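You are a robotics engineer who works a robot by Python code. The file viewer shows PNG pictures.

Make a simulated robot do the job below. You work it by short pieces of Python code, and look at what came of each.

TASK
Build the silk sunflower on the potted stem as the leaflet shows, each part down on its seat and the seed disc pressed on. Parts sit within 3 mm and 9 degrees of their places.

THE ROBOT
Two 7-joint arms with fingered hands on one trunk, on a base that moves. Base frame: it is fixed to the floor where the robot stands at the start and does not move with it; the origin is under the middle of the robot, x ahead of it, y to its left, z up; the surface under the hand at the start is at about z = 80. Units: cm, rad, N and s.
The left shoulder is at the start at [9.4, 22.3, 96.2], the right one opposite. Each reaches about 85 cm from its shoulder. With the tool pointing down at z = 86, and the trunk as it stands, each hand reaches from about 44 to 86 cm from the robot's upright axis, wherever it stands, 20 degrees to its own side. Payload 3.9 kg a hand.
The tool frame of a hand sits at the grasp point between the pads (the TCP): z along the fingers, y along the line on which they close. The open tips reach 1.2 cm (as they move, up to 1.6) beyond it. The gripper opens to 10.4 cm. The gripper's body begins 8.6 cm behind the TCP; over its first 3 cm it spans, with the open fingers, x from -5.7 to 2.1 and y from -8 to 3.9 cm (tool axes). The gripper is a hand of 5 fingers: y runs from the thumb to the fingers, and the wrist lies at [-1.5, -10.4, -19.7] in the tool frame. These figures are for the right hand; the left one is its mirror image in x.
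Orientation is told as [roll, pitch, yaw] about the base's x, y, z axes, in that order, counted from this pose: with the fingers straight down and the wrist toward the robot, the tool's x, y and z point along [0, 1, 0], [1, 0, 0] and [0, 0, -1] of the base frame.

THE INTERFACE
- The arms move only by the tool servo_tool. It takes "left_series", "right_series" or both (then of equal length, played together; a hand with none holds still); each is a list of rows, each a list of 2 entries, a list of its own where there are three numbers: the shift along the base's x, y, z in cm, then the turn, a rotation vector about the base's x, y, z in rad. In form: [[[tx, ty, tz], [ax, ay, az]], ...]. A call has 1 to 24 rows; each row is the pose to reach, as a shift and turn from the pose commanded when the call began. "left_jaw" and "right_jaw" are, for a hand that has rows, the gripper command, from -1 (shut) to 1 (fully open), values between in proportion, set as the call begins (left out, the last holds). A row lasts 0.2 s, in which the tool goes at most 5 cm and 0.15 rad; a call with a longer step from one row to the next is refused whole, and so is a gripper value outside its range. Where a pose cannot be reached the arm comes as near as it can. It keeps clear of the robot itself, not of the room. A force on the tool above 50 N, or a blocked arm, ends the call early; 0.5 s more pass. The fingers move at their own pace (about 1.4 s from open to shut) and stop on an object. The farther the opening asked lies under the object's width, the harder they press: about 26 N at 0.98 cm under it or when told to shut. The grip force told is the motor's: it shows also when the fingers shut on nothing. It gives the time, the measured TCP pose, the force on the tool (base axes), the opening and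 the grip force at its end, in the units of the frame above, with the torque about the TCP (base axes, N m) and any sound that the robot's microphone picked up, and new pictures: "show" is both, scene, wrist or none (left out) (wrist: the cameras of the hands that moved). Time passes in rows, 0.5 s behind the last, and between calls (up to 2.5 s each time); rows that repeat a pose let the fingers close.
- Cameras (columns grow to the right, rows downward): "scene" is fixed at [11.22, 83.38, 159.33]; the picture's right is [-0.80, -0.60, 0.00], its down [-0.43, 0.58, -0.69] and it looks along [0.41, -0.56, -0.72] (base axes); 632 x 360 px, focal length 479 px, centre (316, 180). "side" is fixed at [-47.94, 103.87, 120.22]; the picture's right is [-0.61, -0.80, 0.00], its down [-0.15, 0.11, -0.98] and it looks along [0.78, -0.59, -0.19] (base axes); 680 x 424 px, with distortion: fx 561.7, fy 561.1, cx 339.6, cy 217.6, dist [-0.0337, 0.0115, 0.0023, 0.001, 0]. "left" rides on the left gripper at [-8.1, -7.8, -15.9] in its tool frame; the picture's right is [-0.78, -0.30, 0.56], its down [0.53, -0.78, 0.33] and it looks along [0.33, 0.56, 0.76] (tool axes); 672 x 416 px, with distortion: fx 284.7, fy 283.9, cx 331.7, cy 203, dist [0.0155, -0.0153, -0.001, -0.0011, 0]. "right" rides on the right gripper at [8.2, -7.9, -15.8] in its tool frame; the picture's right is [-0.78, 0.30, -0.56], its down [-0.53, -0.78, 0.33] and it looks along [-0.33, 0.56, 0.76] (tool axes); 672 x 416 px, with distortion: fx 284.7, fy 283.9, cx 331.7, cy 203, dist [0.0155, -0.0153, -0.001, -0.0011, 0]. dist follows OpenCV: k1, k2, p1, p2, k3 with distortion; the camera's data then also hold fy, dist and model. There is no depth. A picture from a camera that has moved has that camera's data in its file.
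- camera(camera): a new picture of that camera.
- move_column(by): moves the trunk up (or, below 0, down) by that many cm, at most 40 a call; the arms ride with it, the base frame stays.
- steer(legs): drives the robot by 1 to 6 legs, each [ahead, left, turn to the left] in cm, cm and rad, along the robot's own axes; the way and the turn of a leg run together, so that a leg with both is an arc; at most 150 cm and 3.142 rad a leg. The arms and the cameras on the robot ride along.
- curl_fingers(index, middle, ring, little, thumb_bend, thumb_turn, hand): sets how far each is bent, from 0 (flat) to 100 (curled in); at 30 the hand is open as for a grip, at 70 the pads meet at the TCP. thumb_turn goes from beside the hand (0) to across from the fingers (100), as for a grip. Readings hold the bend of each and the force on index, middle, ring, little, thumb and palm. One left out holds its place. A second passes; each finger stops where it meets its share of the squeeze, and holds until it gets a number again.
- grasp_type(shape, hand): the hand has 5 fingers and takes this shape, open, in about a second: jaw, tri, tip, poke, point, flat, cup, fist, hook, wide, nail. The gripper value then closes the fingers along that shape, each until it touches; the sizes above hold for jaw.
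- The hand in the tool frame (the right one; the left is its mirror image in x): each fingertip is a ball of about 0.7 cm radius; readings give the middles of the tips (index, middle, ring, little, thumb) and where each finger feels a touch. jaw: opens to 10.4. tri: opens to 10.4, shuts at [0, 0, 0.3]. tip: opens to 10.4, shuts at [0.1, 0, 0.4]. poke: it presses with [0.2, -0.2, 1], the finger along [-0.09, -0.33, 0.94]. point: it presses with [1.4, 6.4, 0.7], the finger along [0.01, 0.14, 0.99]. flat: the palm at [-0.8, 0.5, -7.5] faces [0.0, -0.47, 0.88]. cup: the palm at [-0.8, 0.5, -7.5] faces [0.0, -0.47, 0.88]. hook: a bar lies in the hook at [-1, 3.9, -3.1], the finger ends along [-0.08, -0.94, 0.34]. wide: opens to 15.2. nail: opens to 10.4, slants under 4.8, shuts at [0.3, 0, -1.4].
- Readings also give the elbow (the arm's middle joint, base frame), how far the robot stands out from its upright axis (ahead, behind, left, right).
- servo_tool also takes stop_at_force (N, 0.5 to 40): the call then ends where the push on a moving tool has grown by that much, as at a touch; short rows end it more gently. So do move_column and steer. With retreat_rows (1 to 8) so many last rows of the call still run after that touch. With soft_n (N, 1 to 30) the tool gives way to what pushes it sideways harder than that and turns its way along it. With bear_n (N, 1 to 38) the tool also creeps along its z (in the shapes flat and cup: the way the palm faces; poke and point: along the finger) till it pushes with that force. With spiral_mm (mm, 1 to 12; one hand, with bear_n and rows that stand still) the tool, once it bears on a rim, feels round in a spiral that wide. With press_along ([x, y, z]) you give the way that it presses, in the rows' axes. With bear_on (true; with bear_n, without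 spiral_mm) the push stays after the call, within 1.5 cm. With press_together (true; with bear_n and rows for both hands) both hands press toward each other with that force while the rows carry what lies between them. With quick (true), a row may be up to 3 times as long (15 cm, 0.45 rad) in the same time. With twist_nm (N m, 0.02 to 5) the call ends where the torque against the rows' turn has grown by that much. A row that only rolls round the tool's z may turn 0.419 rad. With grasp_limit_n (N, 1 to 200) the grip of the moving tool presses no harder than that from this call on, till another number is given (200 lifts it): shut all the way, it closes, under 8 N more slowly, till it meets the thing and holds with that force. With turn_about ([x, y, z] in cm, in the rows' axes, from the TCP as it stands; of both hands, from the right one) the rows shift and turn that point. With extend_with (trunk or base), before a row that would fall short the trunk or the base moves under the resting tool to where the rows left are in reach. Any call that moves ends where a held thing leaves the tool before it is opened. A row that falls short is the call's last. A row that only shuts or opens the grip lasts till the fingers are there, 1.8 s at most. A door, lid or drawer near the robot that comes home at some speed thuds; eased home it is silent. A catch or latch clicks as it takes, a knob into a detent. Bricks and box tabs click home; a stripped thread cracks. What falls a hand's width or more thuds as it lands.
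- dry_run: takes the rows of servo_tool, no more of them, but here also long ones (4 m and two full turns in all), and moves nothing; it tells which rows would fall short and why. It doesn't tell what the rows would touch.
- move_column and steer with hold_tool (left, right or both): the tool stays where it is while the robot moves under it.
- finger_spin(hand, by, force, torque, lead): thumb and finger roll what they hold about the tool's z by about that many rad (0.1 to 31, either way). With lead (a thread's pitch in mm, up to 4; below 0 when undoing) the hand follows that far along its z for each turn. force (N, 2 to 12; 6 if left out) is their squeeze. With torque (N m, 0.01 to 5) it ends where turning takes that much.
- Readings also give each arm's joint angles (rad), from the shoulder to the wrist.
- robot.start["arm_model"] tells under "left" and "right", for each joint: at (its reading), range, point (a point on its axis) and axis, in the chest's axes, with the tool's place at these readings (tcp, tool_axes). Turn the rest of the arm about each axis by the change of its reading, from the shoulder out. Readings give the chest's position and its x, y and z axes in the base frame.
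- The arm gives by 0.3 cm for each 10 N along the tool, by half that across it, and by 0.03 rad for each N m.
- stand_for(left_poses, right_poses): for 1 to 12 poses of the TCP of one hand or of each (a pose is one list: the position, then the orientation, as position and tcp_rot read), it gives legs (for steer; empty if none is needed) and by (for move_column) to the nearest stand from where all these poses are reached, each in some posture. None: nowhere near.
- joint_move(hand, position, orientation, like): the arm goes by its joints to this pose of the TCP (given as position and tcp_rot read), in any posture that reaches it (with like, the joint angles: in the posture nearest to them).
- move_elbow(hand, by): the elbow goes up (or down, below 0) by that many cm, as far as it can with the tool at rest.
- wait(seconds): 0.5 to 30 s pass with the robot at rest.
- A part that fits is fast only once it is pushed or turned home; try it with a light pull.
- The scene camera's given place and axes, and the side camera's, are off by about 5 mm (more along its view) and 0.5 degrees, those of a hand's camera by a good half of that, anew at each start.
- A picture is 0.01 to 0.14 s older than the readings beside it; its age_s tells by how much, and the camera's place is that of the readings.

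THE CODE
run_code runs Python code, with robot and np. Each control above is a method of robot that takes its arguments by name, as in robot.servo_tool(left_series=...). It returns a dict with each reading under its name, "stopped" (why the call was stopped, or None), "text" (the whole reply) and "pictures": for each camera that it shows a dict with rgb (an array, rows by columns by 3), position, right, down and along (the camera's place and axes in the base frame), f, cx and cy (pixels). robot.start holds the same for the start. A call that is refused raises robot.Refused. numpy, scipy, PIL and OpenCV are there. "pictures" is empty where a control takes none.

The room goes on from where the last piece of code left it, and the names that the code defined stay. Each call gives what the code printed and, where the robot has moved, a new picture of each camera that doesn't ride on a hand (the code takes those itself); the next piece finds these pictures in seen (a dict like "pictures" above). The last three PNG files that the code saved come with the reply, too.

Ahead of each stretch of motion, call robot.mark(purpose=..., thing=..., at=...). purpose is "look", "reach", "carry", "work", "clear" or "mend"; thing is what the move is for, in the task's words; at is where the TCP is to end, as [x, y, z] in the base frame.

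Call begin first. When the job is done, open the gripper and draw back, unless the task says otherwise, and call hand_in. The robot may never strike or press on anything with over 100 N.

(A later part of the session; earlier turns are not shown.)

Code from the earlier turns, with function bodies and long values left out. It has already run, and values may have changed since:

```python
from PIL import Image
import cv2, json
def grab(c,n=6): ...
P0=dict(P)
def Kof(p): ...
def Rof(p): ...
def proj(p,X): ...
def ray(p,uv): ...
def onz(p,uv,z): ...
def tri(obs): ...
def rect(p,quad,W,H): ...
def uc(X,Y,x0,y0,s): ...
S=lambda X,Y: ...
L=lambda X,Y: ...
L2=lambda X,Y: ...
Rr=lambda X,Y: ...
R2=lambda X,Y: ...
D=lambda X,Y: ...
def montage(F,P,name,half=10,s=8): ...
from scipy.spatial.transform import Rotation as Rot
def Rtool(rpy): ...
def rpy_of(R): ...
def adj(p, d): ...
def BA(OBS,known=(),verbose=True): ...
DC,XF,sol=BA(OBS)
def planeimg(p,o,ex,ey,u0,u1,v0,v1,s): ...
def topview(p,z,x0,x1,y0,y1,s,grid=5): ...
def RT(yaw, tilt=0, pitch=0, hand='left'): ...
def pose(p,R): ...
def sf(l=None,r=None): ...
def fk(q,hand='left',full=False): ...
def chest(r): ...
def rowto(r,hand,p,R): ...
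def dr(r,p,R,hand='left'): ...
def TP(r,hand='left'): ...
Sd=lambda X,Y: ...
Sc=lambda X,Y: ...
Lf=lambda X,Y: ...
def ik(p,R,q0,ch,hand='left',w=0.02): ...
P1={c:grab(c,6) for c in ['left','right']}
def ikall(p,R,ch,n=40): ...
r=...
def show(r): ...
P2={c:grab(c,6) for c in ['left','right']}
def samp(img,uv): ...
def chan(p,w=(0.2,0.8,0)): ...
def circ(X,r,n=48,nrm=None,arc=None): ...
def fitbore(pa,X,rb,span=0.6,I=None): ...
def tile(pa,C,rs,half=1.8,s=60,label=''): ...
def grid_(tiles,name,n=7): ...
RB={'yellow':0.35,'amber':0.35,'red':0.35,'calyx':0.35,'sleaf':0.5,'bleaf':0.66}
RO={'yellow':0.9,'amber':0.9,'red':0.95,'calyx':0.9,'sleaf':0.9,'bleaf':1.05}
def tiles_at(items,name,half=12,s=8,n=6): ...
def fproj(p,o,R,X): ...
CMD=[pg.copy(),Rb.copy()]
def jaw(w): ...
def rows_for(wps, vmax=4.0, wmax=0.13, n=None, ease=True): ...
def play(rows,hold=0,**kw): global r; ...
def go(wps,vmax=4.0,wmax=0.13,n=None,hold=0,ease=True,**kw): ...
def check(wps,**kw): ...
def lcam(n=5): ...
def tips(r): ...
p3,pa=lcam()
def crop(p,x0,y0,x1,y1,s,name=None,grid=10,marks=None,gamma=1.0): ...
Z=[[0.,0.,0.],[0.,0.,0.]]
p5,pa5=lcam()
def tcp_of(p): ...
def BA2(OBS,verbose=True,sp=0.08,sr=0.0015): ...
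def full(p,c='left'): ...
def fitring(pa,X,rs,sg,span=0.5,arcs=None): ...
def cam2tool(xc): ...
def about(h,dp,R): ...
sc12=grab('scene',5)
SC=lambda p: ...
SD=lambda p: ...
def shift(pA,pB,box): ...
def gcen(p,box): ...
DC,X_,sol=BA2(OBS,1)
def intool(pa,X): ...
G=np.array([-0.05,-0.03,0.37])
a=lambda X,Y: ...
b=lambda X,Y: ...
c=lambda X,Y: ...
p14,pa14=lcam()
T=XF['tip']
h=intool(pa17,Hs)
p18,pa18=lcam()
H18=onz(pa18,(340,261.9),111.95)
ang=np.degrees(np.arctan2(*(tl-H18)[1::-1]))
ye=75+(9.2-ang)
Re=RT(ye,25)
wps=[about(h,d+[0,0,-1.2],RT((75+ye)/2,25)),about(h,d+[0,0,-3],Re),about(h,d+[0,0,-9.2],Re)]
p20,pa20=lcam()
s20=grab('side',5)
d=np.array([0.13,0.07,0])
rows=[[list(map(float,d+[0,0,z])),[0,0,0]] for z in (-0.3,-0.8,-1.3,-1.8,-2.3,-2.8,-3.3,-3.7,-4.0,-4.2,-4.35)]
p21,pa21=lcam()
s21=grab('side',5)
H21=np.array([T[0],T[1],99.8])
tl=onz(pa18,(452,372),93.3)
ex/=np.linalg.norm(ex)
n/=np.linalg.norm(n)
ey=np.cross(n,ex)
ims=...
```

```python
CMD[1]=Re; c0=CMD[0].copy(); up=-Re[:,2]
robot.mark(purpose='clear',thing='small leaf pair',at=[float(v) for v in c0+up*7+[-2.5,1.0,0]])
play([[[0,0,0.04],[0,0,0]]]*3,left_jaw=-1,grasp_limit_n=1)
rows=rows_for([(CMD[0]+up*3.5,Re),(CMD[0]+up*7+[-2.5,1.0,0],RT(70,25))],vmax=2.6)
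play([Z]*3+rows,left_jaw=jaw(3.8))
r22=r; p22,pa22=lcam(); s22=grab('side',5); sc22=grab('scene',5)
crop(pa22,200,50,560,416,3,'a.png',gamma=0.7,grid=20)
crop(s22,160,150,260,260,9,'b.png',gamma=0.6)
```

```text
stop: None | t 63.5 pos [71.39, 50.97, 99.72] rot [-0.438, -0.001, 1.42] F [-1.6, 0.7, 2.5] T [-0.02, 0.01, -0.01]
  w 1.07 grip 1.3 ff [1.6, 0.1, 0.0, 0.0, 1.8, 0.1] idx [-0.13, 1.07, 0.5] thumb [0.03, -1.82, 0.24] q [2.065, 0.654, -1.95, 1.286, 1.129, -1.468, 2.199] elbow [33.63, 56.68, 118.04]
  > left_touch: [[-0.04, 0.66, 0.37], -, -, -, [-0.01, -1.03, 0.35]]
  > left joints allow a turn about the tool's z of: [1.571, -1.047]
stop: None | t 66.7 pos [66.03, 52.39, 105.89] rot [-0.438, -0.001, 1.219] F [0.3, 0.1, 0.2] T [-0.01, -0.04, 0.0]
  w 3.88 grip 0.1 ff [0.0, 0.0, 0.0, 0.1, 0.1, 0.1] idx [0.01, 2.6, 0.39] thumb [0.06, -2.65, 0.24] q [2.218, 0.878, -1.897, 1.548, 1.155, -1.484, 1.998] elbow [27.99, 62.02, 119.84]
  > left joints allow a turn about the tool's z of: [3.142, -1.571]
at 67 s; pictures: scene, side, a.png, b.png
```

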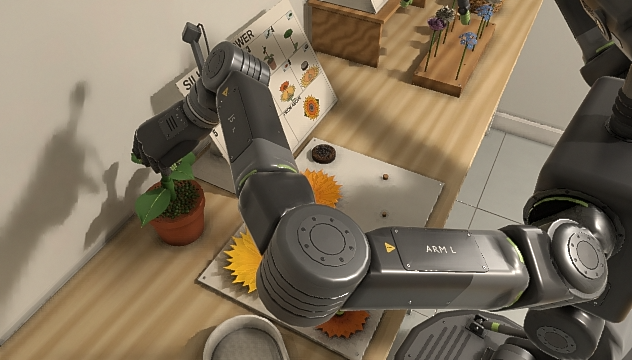

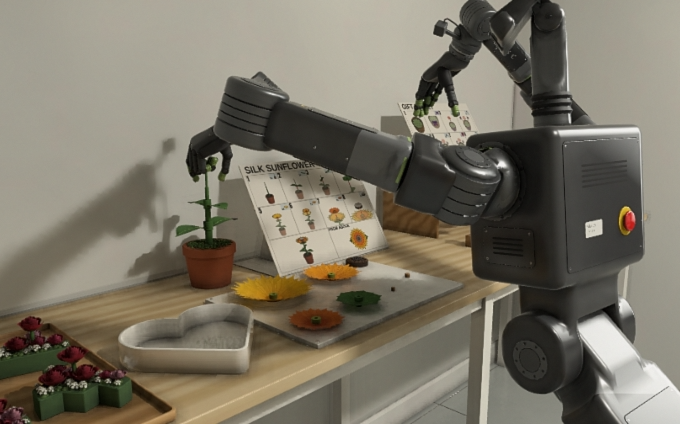

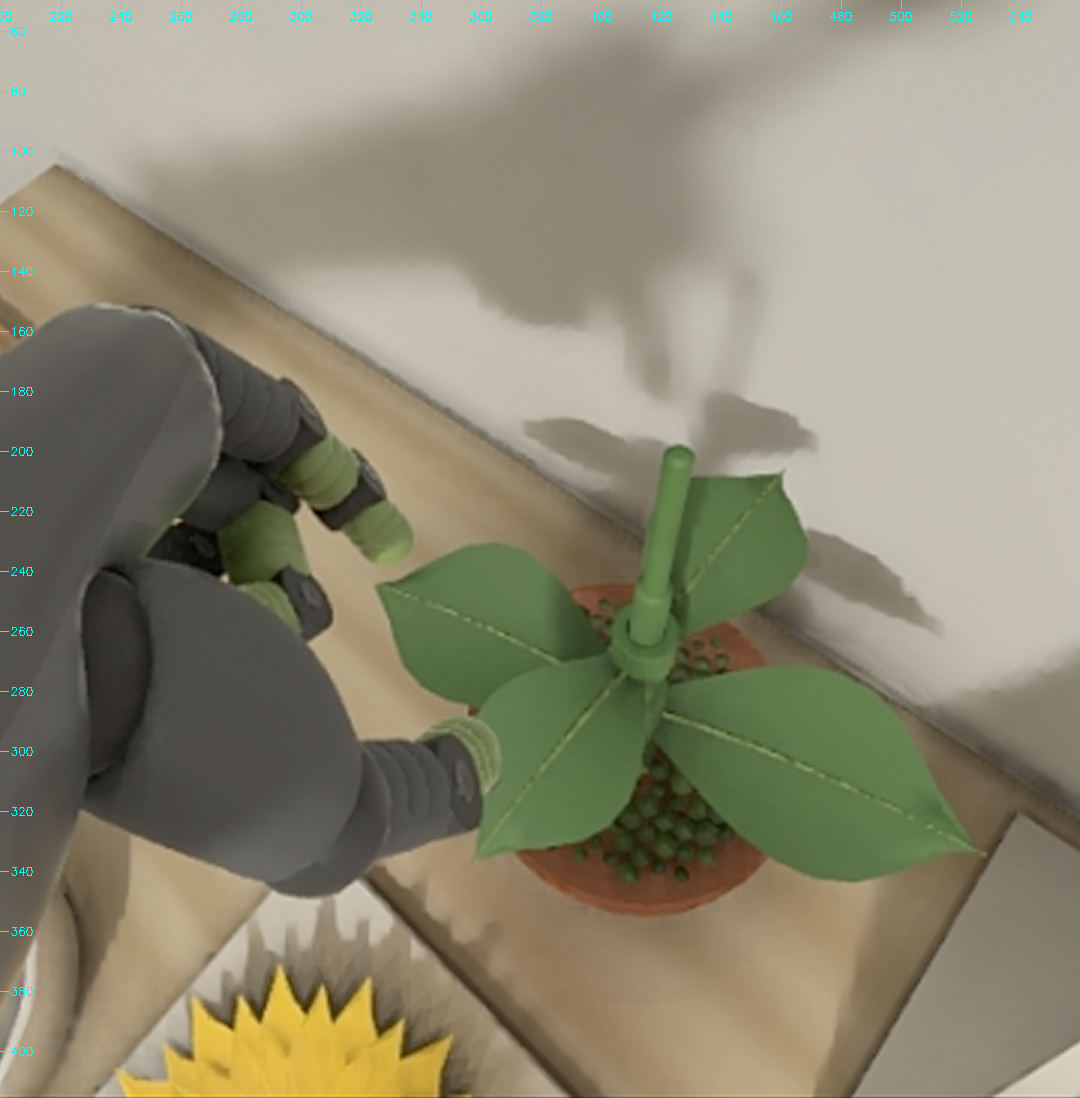

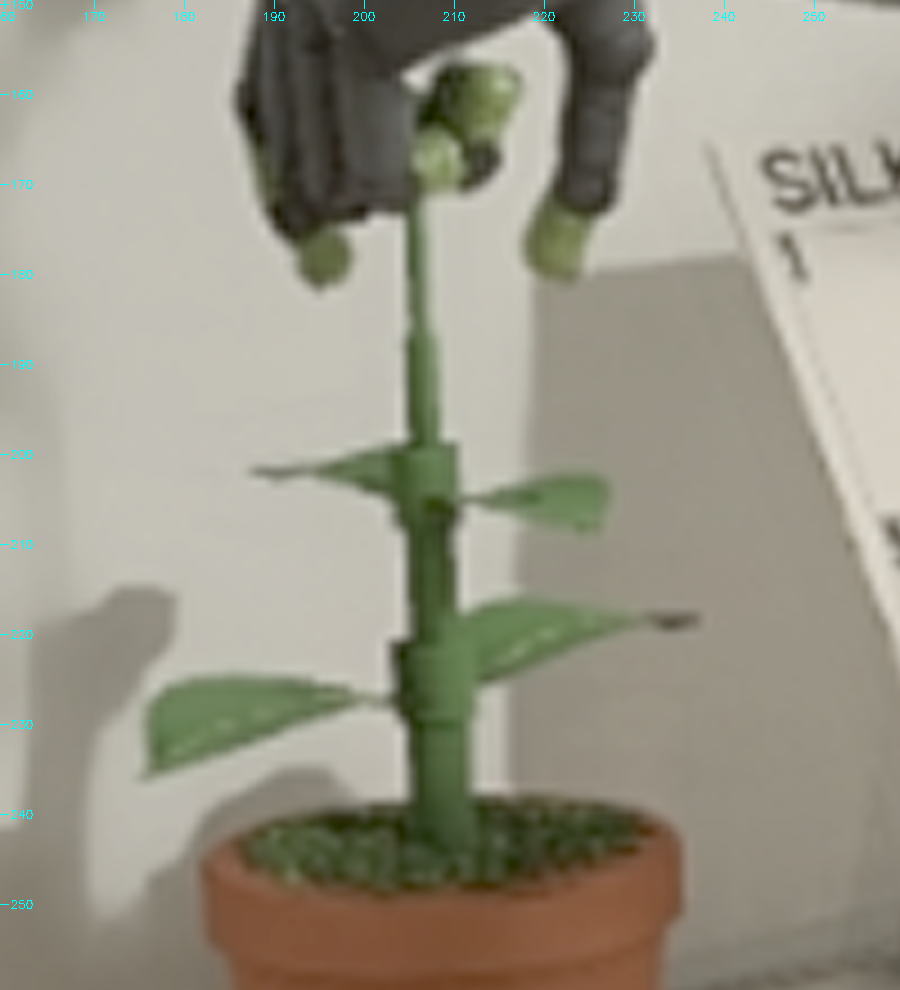

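```python
a=lambda X,Y:uc(X,Y,200,50,3)
def axis(pa,u1,u2,z):
    A,B=onz(pa,u1,z),onz(pa,u2,z); return np.degrees(np.arctan2(*(A-B)[1::-1])).round(1),A.round(1),B.round(1)
print('big',axis(pa22,a(375,584),a(986,855),93.3)); print('small',axis(pa22,a(784,470),a(474,860),98.4))
edge=[a(*p) for p in [(385,620),(395,650),(410,672),(435,693),(475,708)]]
E=np.array([onz(pa22,u,94.0) for u in edge]); print(E.round(2))
def rotz(P_,deg):
    R=Rot.from_euler('z',deg,degrees=True).as_matrix(); return (P_-[T[0],T[1],0])@R.T+[T[0],T[1],0]
print(rotz(E,-14.5).round(2))
Image.fromarray(topview(pa22,94.0,58,84,37,63,30,grid=2)).save('a.png')
```

```text
big (np.float64(113.3), array([67.6, 59.8, 93.3]), array([75.9, 40.6, 93.3]))
small (np.float64(8.9), array([79.1, 51.5, 98.4]), array([64.2, 49.2, 98.4]))
[[66.94 58.04 94.  ]
 [66.51 56.88 94.  ]
 [66.42 55.89 94.  ]
 [66.62 54.73 94.  ]
 [67.33 53.43 94.  ]]
[[68.98 58.95 94.  ]
 [68.28 57.94 94.  ]
 [67.94 57.   94.  ]
 [67.84 55.83 94.  ]
 [68.2  54.39 94.  ]]
at 67 s; pictures: a.png
```

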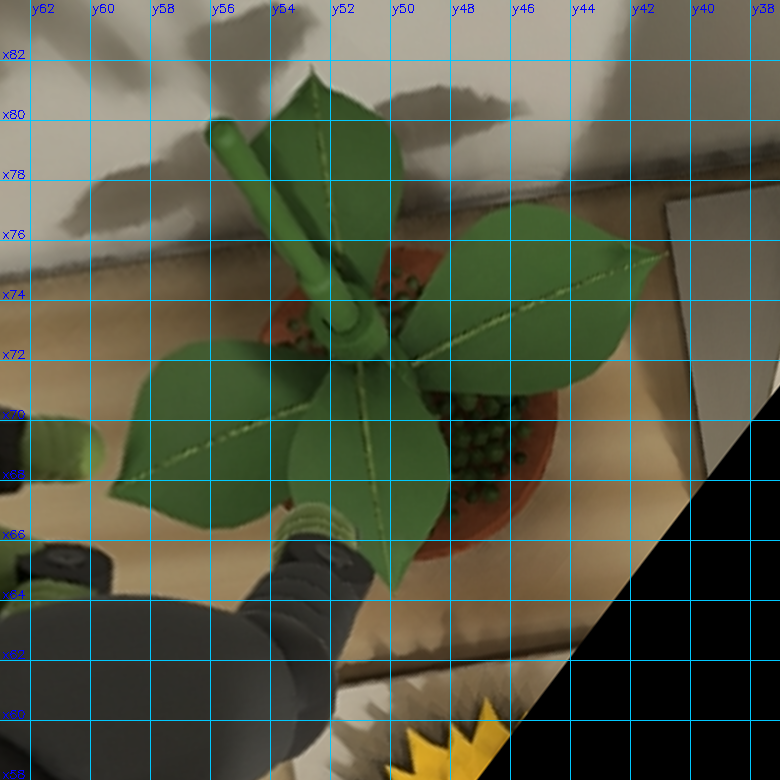

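```python
R20=RT(20,25); it_=R20@np.array([0.01,2.6,0.39])
pre=np.array([64.4,56.2,93.9])-it_; end=np.array([66.85,56.2,93.9])-it_
robot.mark(purpose='mend',thing='large leaf pair',at=[float(v) for v in end])
rows=rows_for([([62.5,55.5,102],RT(45,25)),(pre+[-0.2,0,2.5],RT(24,25)),(pre,R20)],vmax=3)
last=np.array(rows[-1][0]); rv=rows[-1][1]
for s_ in (0.5,1.0,1.3,1.55,1.8,2.0,2.2,2.35,2.45): rows.append([list(map(float,last+[s_,0,0])),rv])
print(len(rows)); play(rows)
r23=r; p23,pa23=lcam(); s23=grab('side',5)
crop(pa23,200,30,560,400,3,'a.png',gamma=0.7,grid=20)
Image.fromarray(topview(pa23,94.0,58,84,37,63,30,grid=2)).save('c.png')
crop(s23,150,150,260,260,8,'b.png',gamma=0.6)
```

```text
18
stop: None | t 70.7 pos [64.25, 55.48, 94.03] rot [-0.435, 0.0, 0.348] F [-0.2, 0.4, -0.5] T [0.0, 0.01, 0.02]
  w 3.88 grip 0.1 ff [0.0, 0.0, 0.0, 0.0, 0.1, 0.1] idx [0.01, 2.6, 0.39] thumb [0.06, -2.65, 0.24] q [1.969, 1.19, -1.874, 1.508, 1.538, -0.784, 0.859] elbow [21.95, 68.22, 112.19]
  > left joints allow a turn about the tool's z of: [1.571, -2.094]
at 71 s; pictures: scene, side, a.png, c.png, b.png
```

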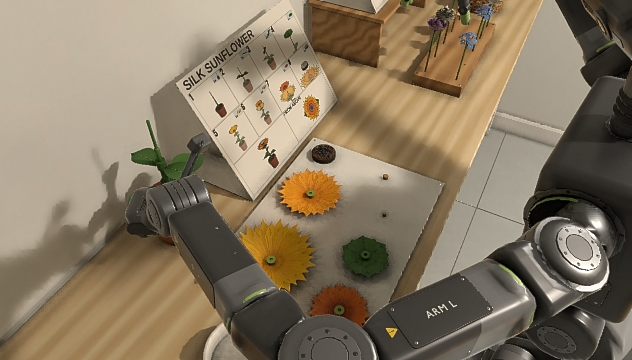

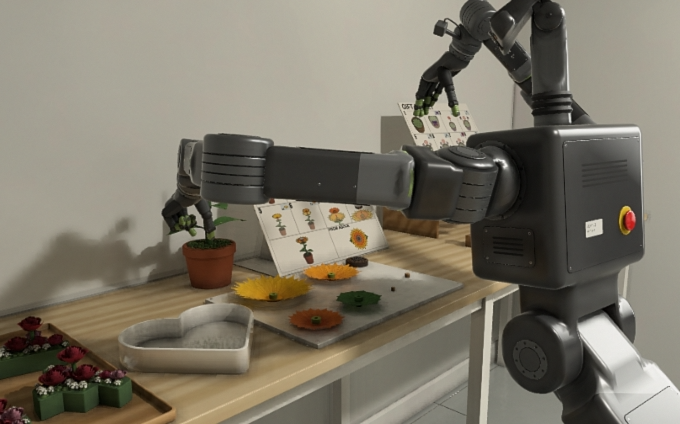

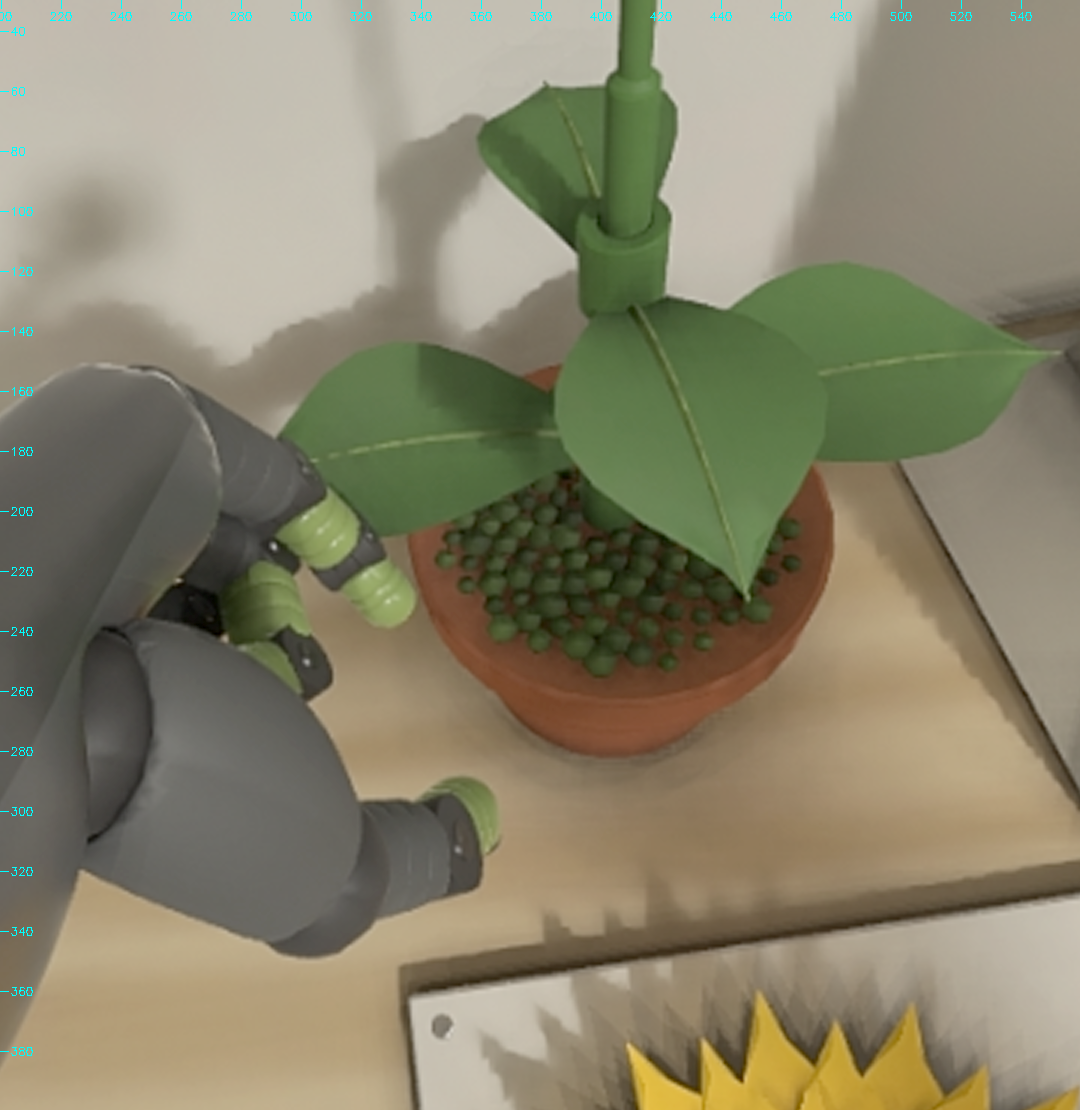

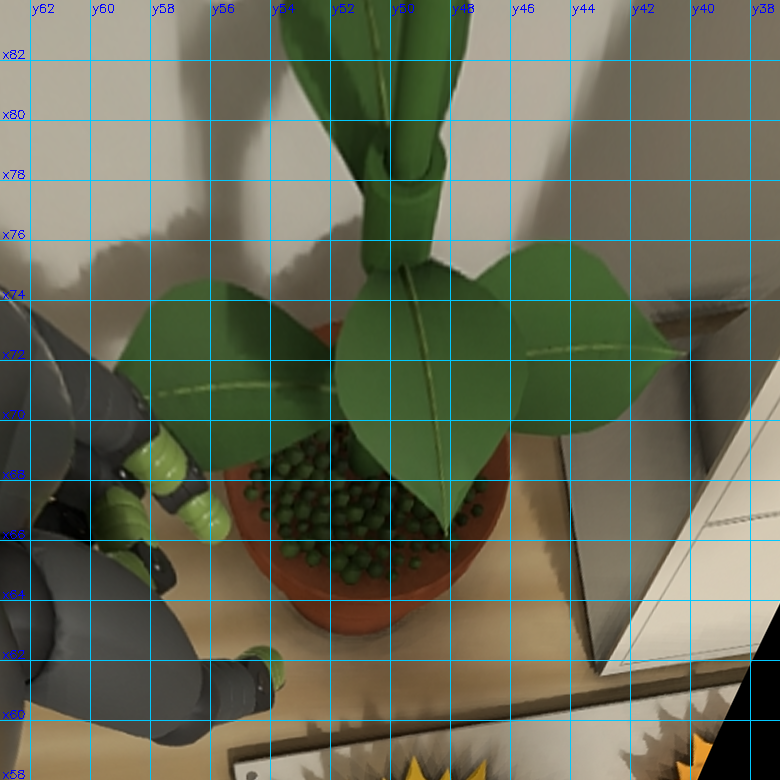

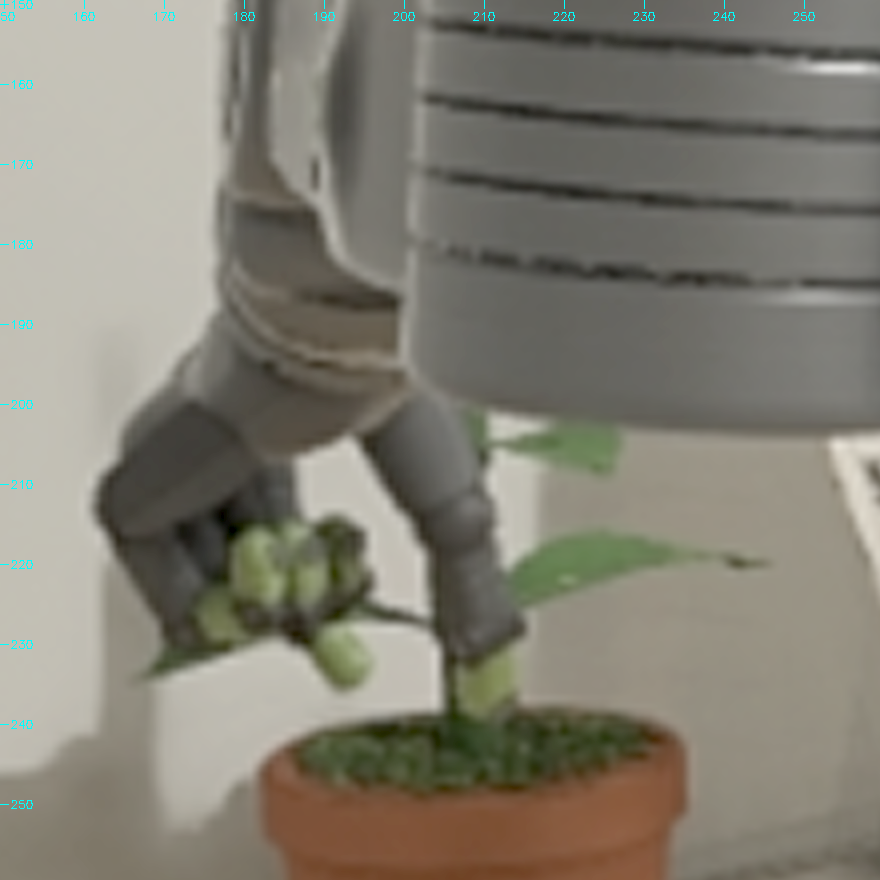

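```python
tl=onz(pa23,a(1060,353+0)-np.array([0,20]),93.3); print(tl,np.degrees(np.arctan2(*(T-tl)[1::-1])))
print(tri([(pa23,(553.0,147.3)),(SD(s23),uc(772,563,150,150,8))]))
def polar(pa,C,ex_,ey_,zf,r0,r1,s=25):
    th=np.radians(np.arange(0,360,0.25)); rr=np.arange(r1,r0,-1/s)
    TH,RR=np.meshgrid(th,rr); X=C+RR[...,None]*(np.cos(TH)[...,None]*ex_+np.sin(TH)[...,None]*ey_)+zf(RR)[...,None]*np.array([0,0,1.])
    uv=proj(pa,X.reshape(-1,3)).reshape(TH.shape+(2,)).astype(np.float32)
    im=cv2.remap(pa['rgb'],uv[...,0],uv[...,1],cv2.INTER_CUBIC); im=np.ascontiguousarray((255*(im/255.)**0.7).astype(np.uint8))
    for t in range(0,360,10):
        cv2.line(im,(t*4,0),(t*4,6),(0,0,255),1)
        if t%30==0: cv2.putText(im,str(t),(t*4+2,16),cv2.FONT_HERSHEY_SIMPLEX,0.4,(0,0,255),1)
    return im
X1,Y1=np.array([1.,0,0]),np.array([0,1.,0]); ims=[]
ZR={'yellow':(8.4,1.35),'amber':(6.7,0.5),'red':(5.2,-0.1),'calyx':(4.7,-0.35)}
for k,(R_,dz) in ZR.items():
    ims.append(polar(full(P1['left']),XF[k],X1,Y1,lambda RR:-0.9+(dz+0.9)*np.clip((RR-1.9)/(R_-1.9),0,2),R_-3,R_+0.7,30))
C=XF['lf4']+ex*(24.5+261/48)+ey*(250/48)
for p_ in [full(p5),full(P2['left']),full(P0['right'],'right')]: ims.append(polar(p_,C,ex,-ey,lambda RR:0*RR,1.0,4.2,50))
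Image.fromarray(np.vstack(ims)).save('a.png')
```

```text
[72.77875004 39.67521878 93.3       ] 96.42162371173518
(array([72.54976253, 40.01807719, 93.60316312]), [array([-2.1, -0. ]), array([ 0.5, -0.2])])
at 71 s; pictures: a.png
```

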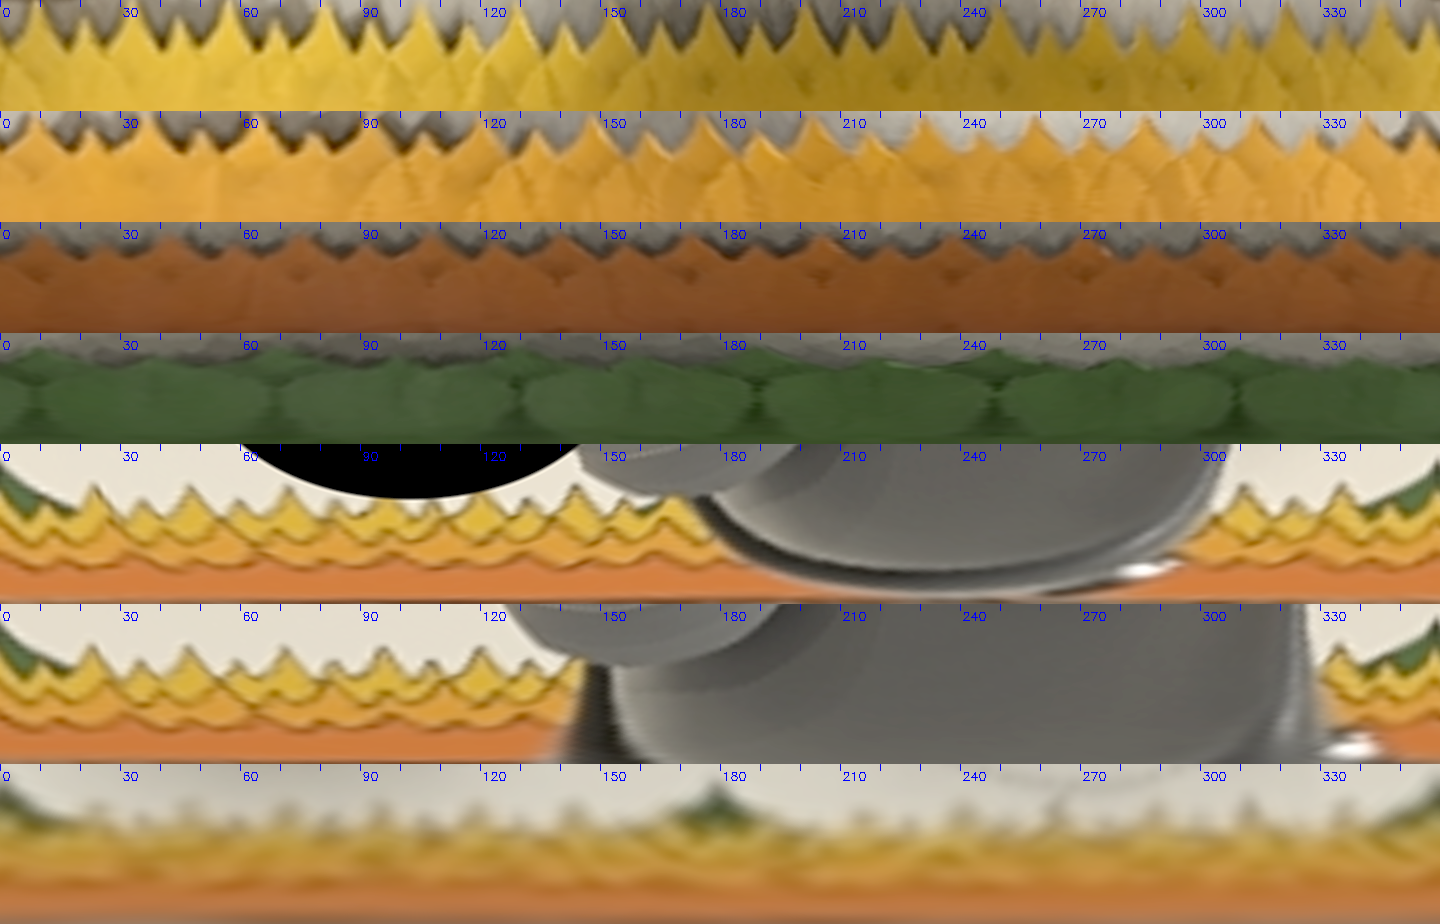

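```python
def track(rows,r):
    q=np.array(r['left_joint angles']); ch=chest(r); out=[]
    for w in rows:
        p=CMD[0]+w[0]; R=Rot.from_rotvec(w[1]).as_matrix()@CMD[1]
        q,e=ik(p,R,q,ch,w=0.05); pts=fk(q,'left',True)[2]@ch[1].T+ch[0]; out.append((p.round(0),q.round(2),round(e,2),pts[3].round(0)))
    return out
TL=18
for nm,p,R in [('cal',XF['calyx'],RT(-65,TL)),('yel',XF['yellow'],RT(-5,TL)),('amb',XF['amber'],RT(-23.5,TL)),('red',XF['red'],RT(-48.6,TL)),('disc',XF['disc'],RT(-20,TL)),('top',T+[0,0,3],RT(25,TL))]:
    print(nm,dr(r,p,R))
Rc_=RT(-65,TL); hc=XF['calyx']
wps=[(CMD[0]+[-3,-0.3,0.6],R20),([53,49,96],RT(-5,23)),([42,39,92],RT(-48,19)),(hc+[0,0,4]-Rc_@G*[1,1,0],Rc_)]
rows=check(wps,vmax=4.2,wmax=0.14)
for o in track(rows,r)[::2]: print(*o)
```

```text
cal OK
yel OK
amb OK
red OK
disc OK
top OK
14 rows: every row is in reach
[62. 55. 95.] [ 1.99  1.24 -1.87  1.58  1.51 -0.81  0.88] 0.0 [ 20.  69. 112.]
[57. 52. 96.] [ 2.03  1.37 -1.85  1.78  1.59 -0.87  0.74] 0.0 [ 16.  70. 111.]
[53. 49. 96.] [ 2.03  1.4  -1.82  1.84  1.76 -0.91  0.46] 0.0 [ 15.  70. 111.]
[49. 45. 95.] [ 2.02  1.41 -1.81  1.92  1.89 -0.94  0.22] 0.0 [ 15.  70. 111.]
[45. 42. 94.] [ 1.98  1.39 -1.81  1.99  1.99 -0.95 -0.01] 0.0 [ 15.  70. 111.]
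[41. 39. 92.] [ 1.93  1.36 -1.82  2.08  2.05 -0.96 -0.19] 0.0 [ 17.  70. 111.]
[37. 35. 88.] [ 1.85  1.32 -1.86  2.18  2.04 -0.9  -0.34] 0.0 [ 18.  69. 110.]
at 71 s; pictures: scene, side
```

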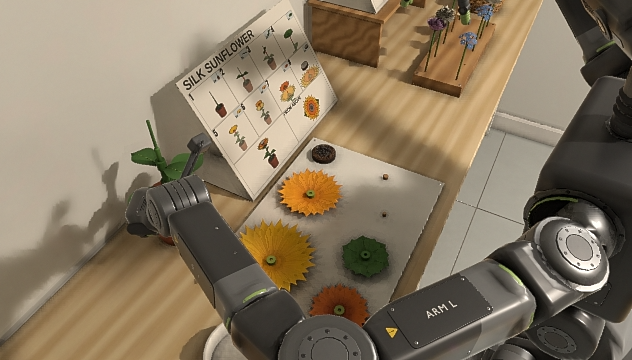

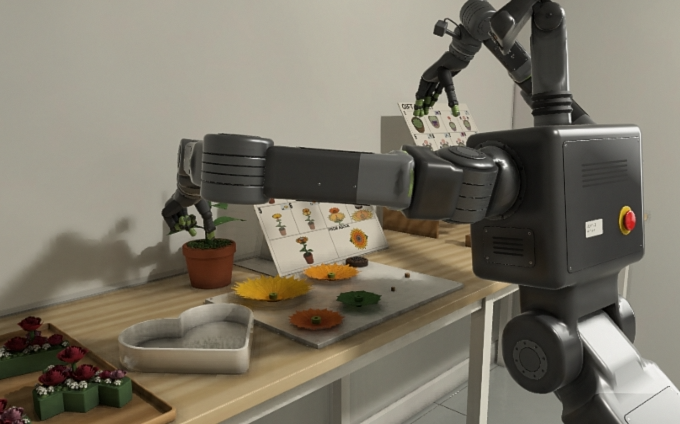

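```python
wps[-1]=(hc+[0,0,3]-Rc_@G*[1,1,0],Rc_); wps.insert(-1,(hc+[0.6,0.5,5.5],RT(-62,TL)))
robot.mark(purpose='reach',thing='calyx',at=[float(hc[0]),float(hc[1]),83.1])
go(wps,vmax=4.2,wmax=0.14,left_jaw=jaw(2.8))
def look_hub(k,X=None,span=0.5,name='a.png'):
    global pL,paL
    pL,paL=lcam(); X=XF[k] if X is None else X
    C,uv,s_=fitbore(paL,X,RB[k],span); ht=intool(paL,C)
    print('hub',C.round(2),'score',round(s_,2),'px',uv.round(1),'tool',ht.round(2),'| cam tcp',tcp_of(pL)[0].round(2),'cmd',CMD[0].round(2))
    crop(paL,270,185,430,345,6,name,gamma=0.6,marks=np.vstack([proj(paL,tips(r)),proj(paL,circ(C,RB[k],12)),proj(paL,circ(C,RO[k],24)),proj(paL,circ(C-[0,0,0.9],RO[k],24))]))
    return C,ht
C,ht=look_hub('calyx')
```

```text
stop: None | t 73.8 pos [36.48, 34.82, 85.91] rot [-0.318, 0.002, -1.136] F [-0.1, -0.2, -0.1] T [0.0, -0.03, -0.02]
  w 2.83 grip 0.1 ff [0.0, 0.0, 0.1, 0.1, 0.0, 0.1] idx [0.03, 2.03, 0.4] thumb [-0.03, -2.14, 0.3] q [1.798, 1.3, -1.869, 2.19, 2.009, -0.867, -0.368] elbow [18.51, 69.3, 109.93]
  > left joints allow a turn about the tool's z of: [3.142, -3.316]
hub [36.07 34.68 83.  ] score 0.82 px [350.7 272.3] tool [ 0.57 -0.15  2.78] | cam tcp [36.44 34.68 85.82] cmd [36.24 34.72 86.  ]
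at 74 s; pictures: scene, side, a.png
```

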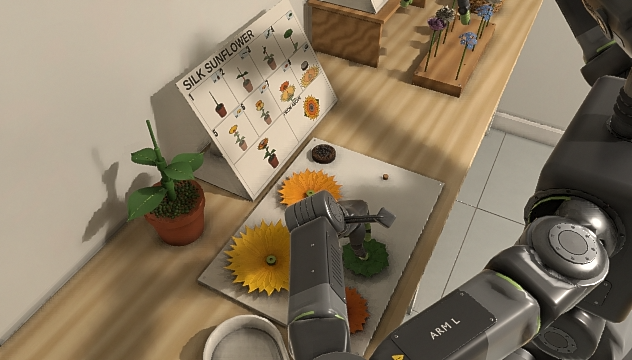

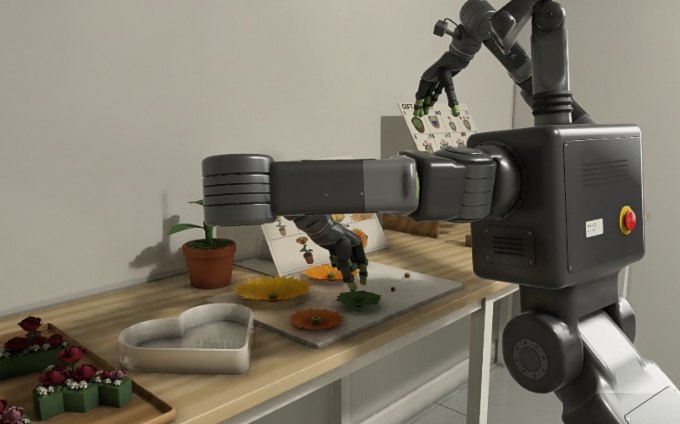

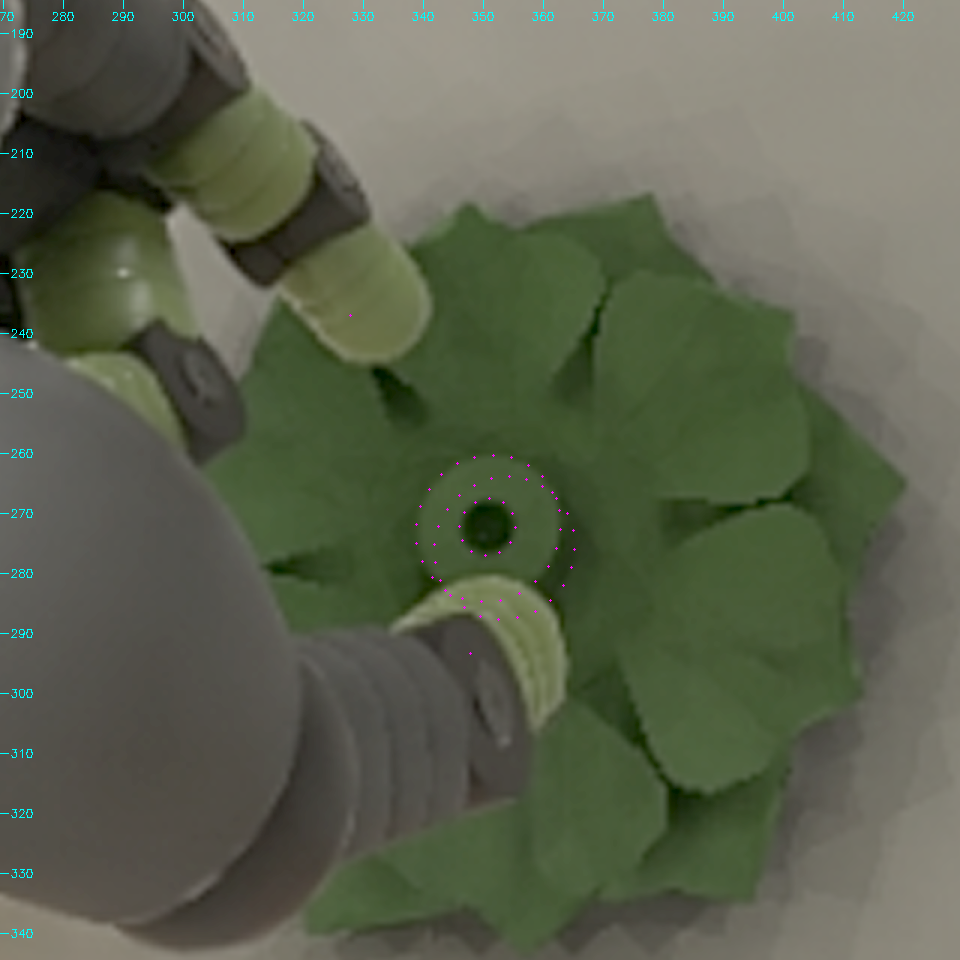

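```python
def down_to(k,ht,extra=0.45,keep=0.5):
    e=CMD[1]@(ht-G); lag=0.5*(tcp_of(pL)[0]+np.array(r['left_position']))-CMD[0]
    d=e*[1,1,0]+keep*lag*[1,1,0]; dz=e[2]-0.18; print('shift',d.round(2),'dz',round(dz,2))
    zs=list(np.arange(-0.5,dz+0.5,-0.5))+[dz+0.3,dz,dz-extra/2,dz-extra]
    return play([[list(map(float,d*min(1,(i+1)/2)+[0,0,z])),[0,0,0]] for i,z in enumerate(zs)],stop_at_force=2.0)
Rkeep=CMD[1].copy()
down_to('calyx',ht); CMD[1]=Rkeep
C,ht=look_hub('calyx'); print('err',(CMD[1]@(ht-G)).round(2))
sd=grab('side',5); crop(sd,325,260,395,320,12,'b.png',gamma=0.6)
```

```text
shift [-0.08  0.06 -0.  ] dz -2.67
stop: stopped in row 6 (left hand): the force on the tool changed by as much as was asked; the commanded pose now lies on the row's line, as far along as the tool got | t 75.6 pos [36.27, 34.72, 83.66] rot [-0.318, 0.002, -1.135] F [0.2, 0.0, -0.2] T [0.01, -0.01, -0.01]
  w 2.86 grip 0.1 ff [0.2, 0.0, 0.0, 0.0, 0.3, 0.1] idx [0.03, 2.03, 0.4] thumb [-0.03, -2.14, 0.3] q [1.84, 1.288, -1.974, 2.189, 1.998, -0.806, -0.396] elbow [19.04, 69.37, 109.46]
  > left_touch: [-, -, -, -, [0.6, -2.43, 1.25]]
  > left joints allow a turn about the tool's z of: [3.142, -2.793]
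  > stopped in row 6 (left hand): the force on the tool changed by as much as was asked; the commanded pose now lies on the row's line, as far along as the tool got
hub [36.06 34.68 83.  ] score 0.83 px [342.2 264.2] tool [ 0.01 -0.15  0.77] | cam tcp [36.33 34.63 83.73] cmd [36.27 34.72 83.66]
err [-0.11  0.09 -0.39]
at 76 s; pictures: scene, side, a.png, b.png
```

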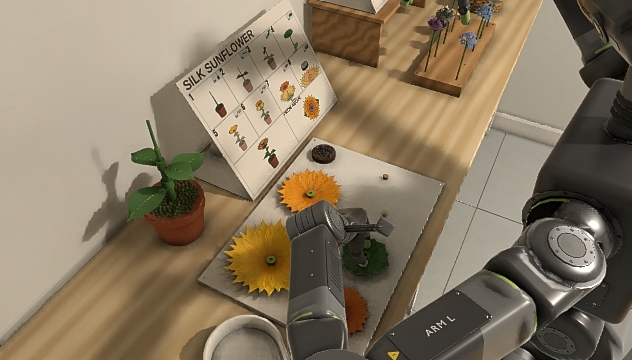

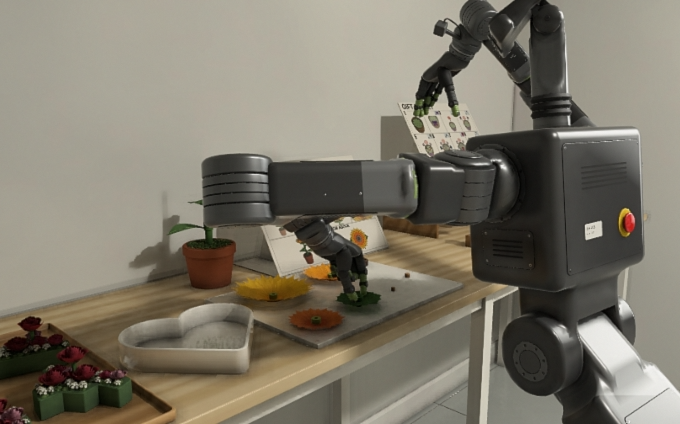

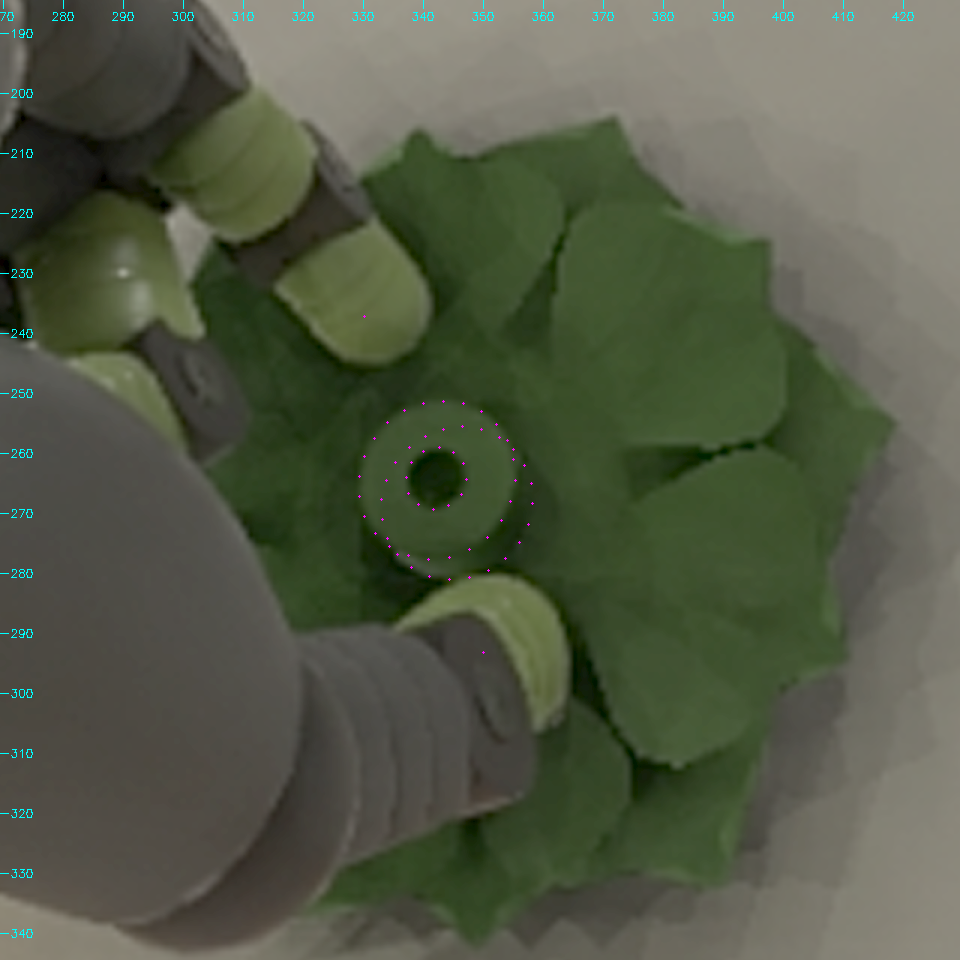

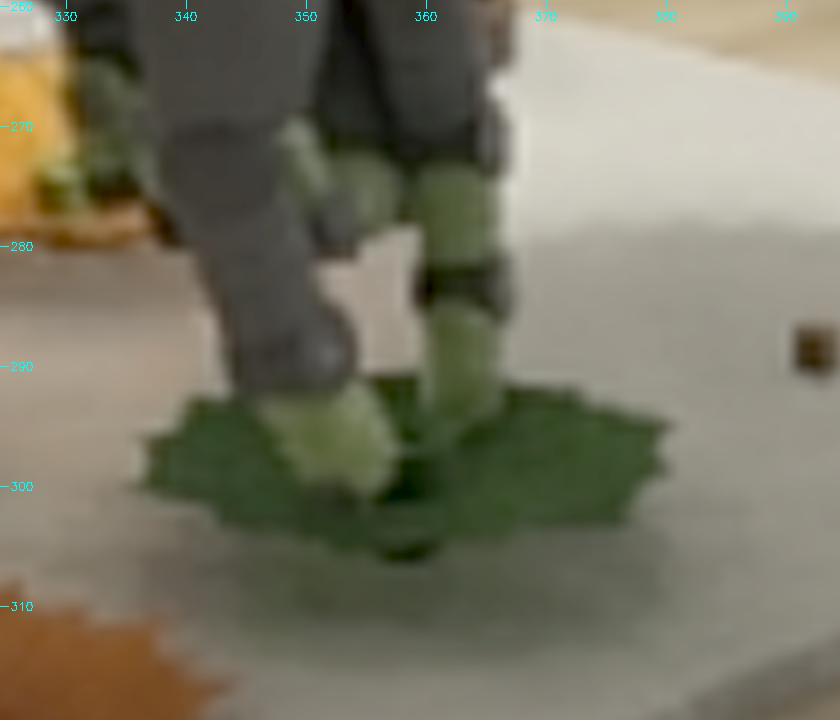

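```python
play([[[-0.08,0.06,0],[0,0,0]]]*5,left_jaw=-1,grasp_limit_n=4,bear_n=2.5,press_along=[0,0,-1]); CMD[1]=Rkeep
print(r['left_bend'])
C,ht=look_hub('calyx'); print('err',(CMD[1]@(ht-G)).round(2))
sd=grab('side',5); crop(sd,325,260,395,320,12,'b.png',gamma=0.6)
```

```text
stop: None | t 78.1 pos [36.11, 34.81, 83.55] rot [-0.318, 0.002, -1.135] F [0.4, -1.1, 2.1] T [0.01, -0.01, 0.0]
  w 1.31 grip 4.0 ff [4.6, 0.1, 0.1, 0.0, 4.7, 0.1] idx [-0.15, 1.42, 0.37] thumb [-0.04, -1.4, 0.31] q [1.834, 1.293, -1.976, 2.192, 1.995, -0.803, -0.401] elbow [18.74, 69.04, 109.62]
  > left_touch: [[-0.13, 0.88, 0.52], -, -, -, [0.13, -0.79, 0.55]]
  > left joints allow a turn about the tool's z of: [3.142, -2.793]
[64.0, 98.0, 99.0, 100.0, 66.0, 100.0]
hub [35.97 34.75 83.  ] score 0.67 px [339.7 261.5] tool [-0.02 -0.02  0.48] | cam tcp [36.14 34.8  83.45] cmd [36.11 34.81 83.55]
err [-0.01 -0.01 -0.12]
at 78 s; pictures: scene, side, a.png, b.png
```

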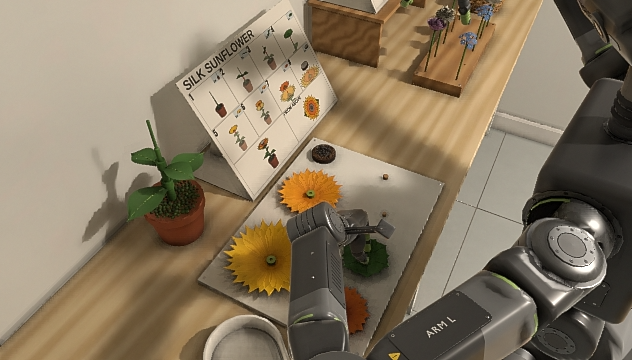

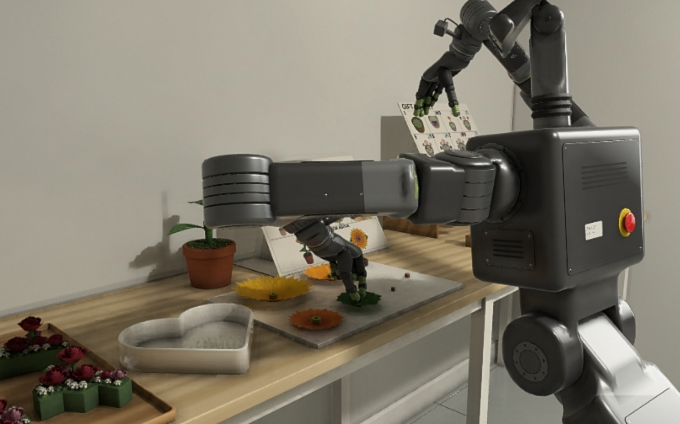

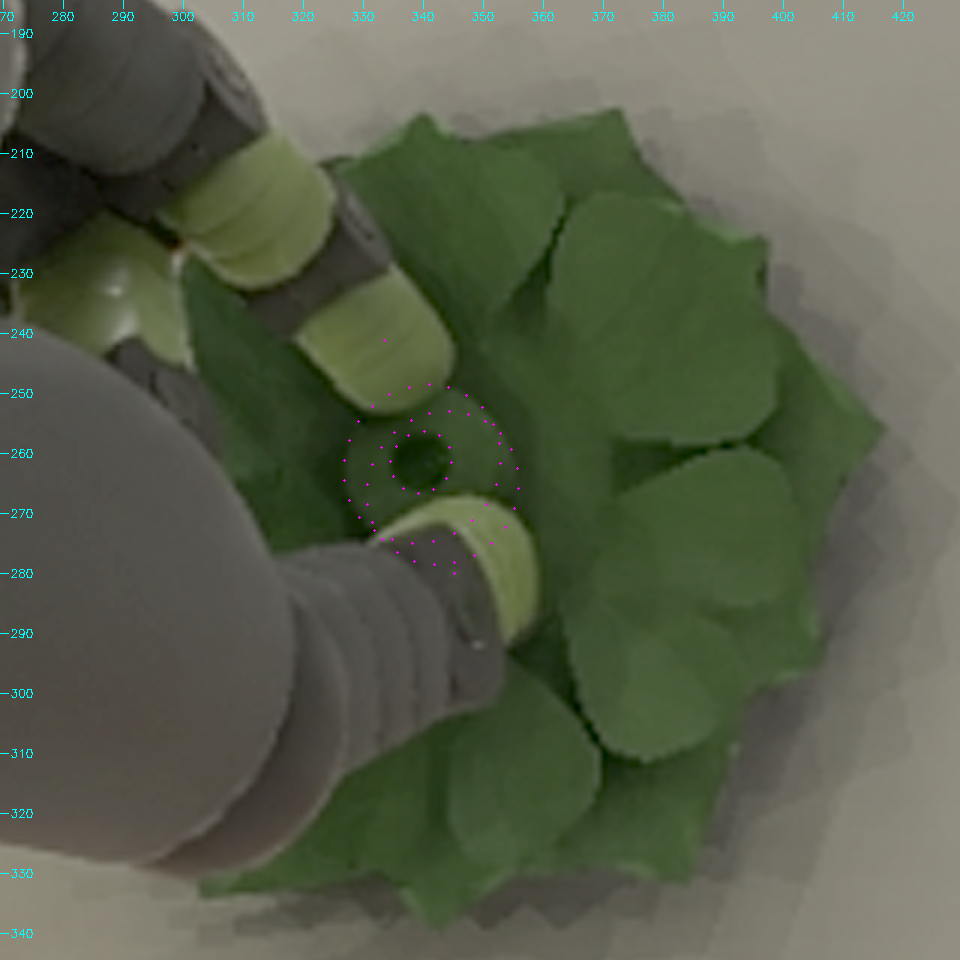

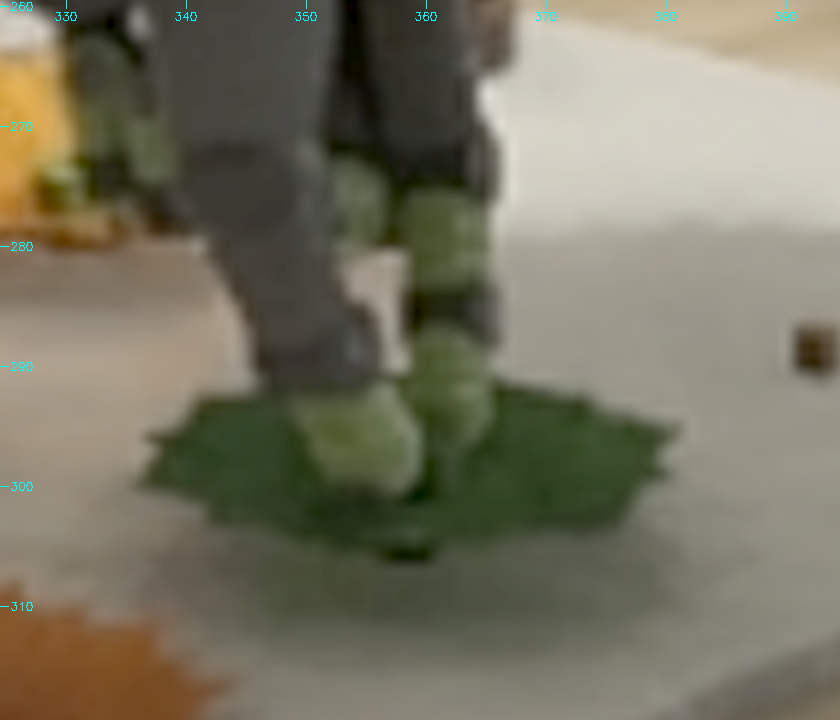

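```python
robot.mark(purpose='carry',thing='calyx',at=[float(T[0]),float(T[1]),105.3])
play([[[0,0,z],[0,0,0]] for z in (0.3,0.8,1.4,2.1,2.8)])
C,ht=look_hub('calyx',CMD[0]+CMD[1]@[0,0,0.5],0.3)
sd=grab('side',5); crop(sd,325,250,395,310,12,'b.png',gamma=0.6)
```

```text
stop: stopped in row 5 (left hand): the held thing left the tool; the commanded pose is now the measured one | t 79.7 pos [36.12, 34.85, 85.61] rot [-0.318, 0.002, -1.135] F [-0.3, -0.4, 0.2] T [-0.02, -0.02, 0.01]
  w 0.01 grip 0.0 ff [0.0, 0.0, 0.0, 0.0, 0.0, 0.1] idx [0.0, 0.8, 0.41] thumb [-0.01, -0.55, 0.28] q [1.868, 1.309, -1.932, 2.206, 2.019, -0.857, -0.37] elbow [18.45, 69.42, 109.67]
  > left joints allow a turn about the tool's z of: [3.142, -3.316]
  > stopped in row 5 (left hand): the held thing left the tool; the commanded pose is now the measured one
hub [35.98 35.09 85.14] score 0.51 px [338.1 265.4] tool [ 0.07 -0.3   0.27] | cam tcp [36.12 34.82 85.41] cmd [36.12 34.85 85.61]
at 80 s; pictures: scene, side, a.png, b.png
```

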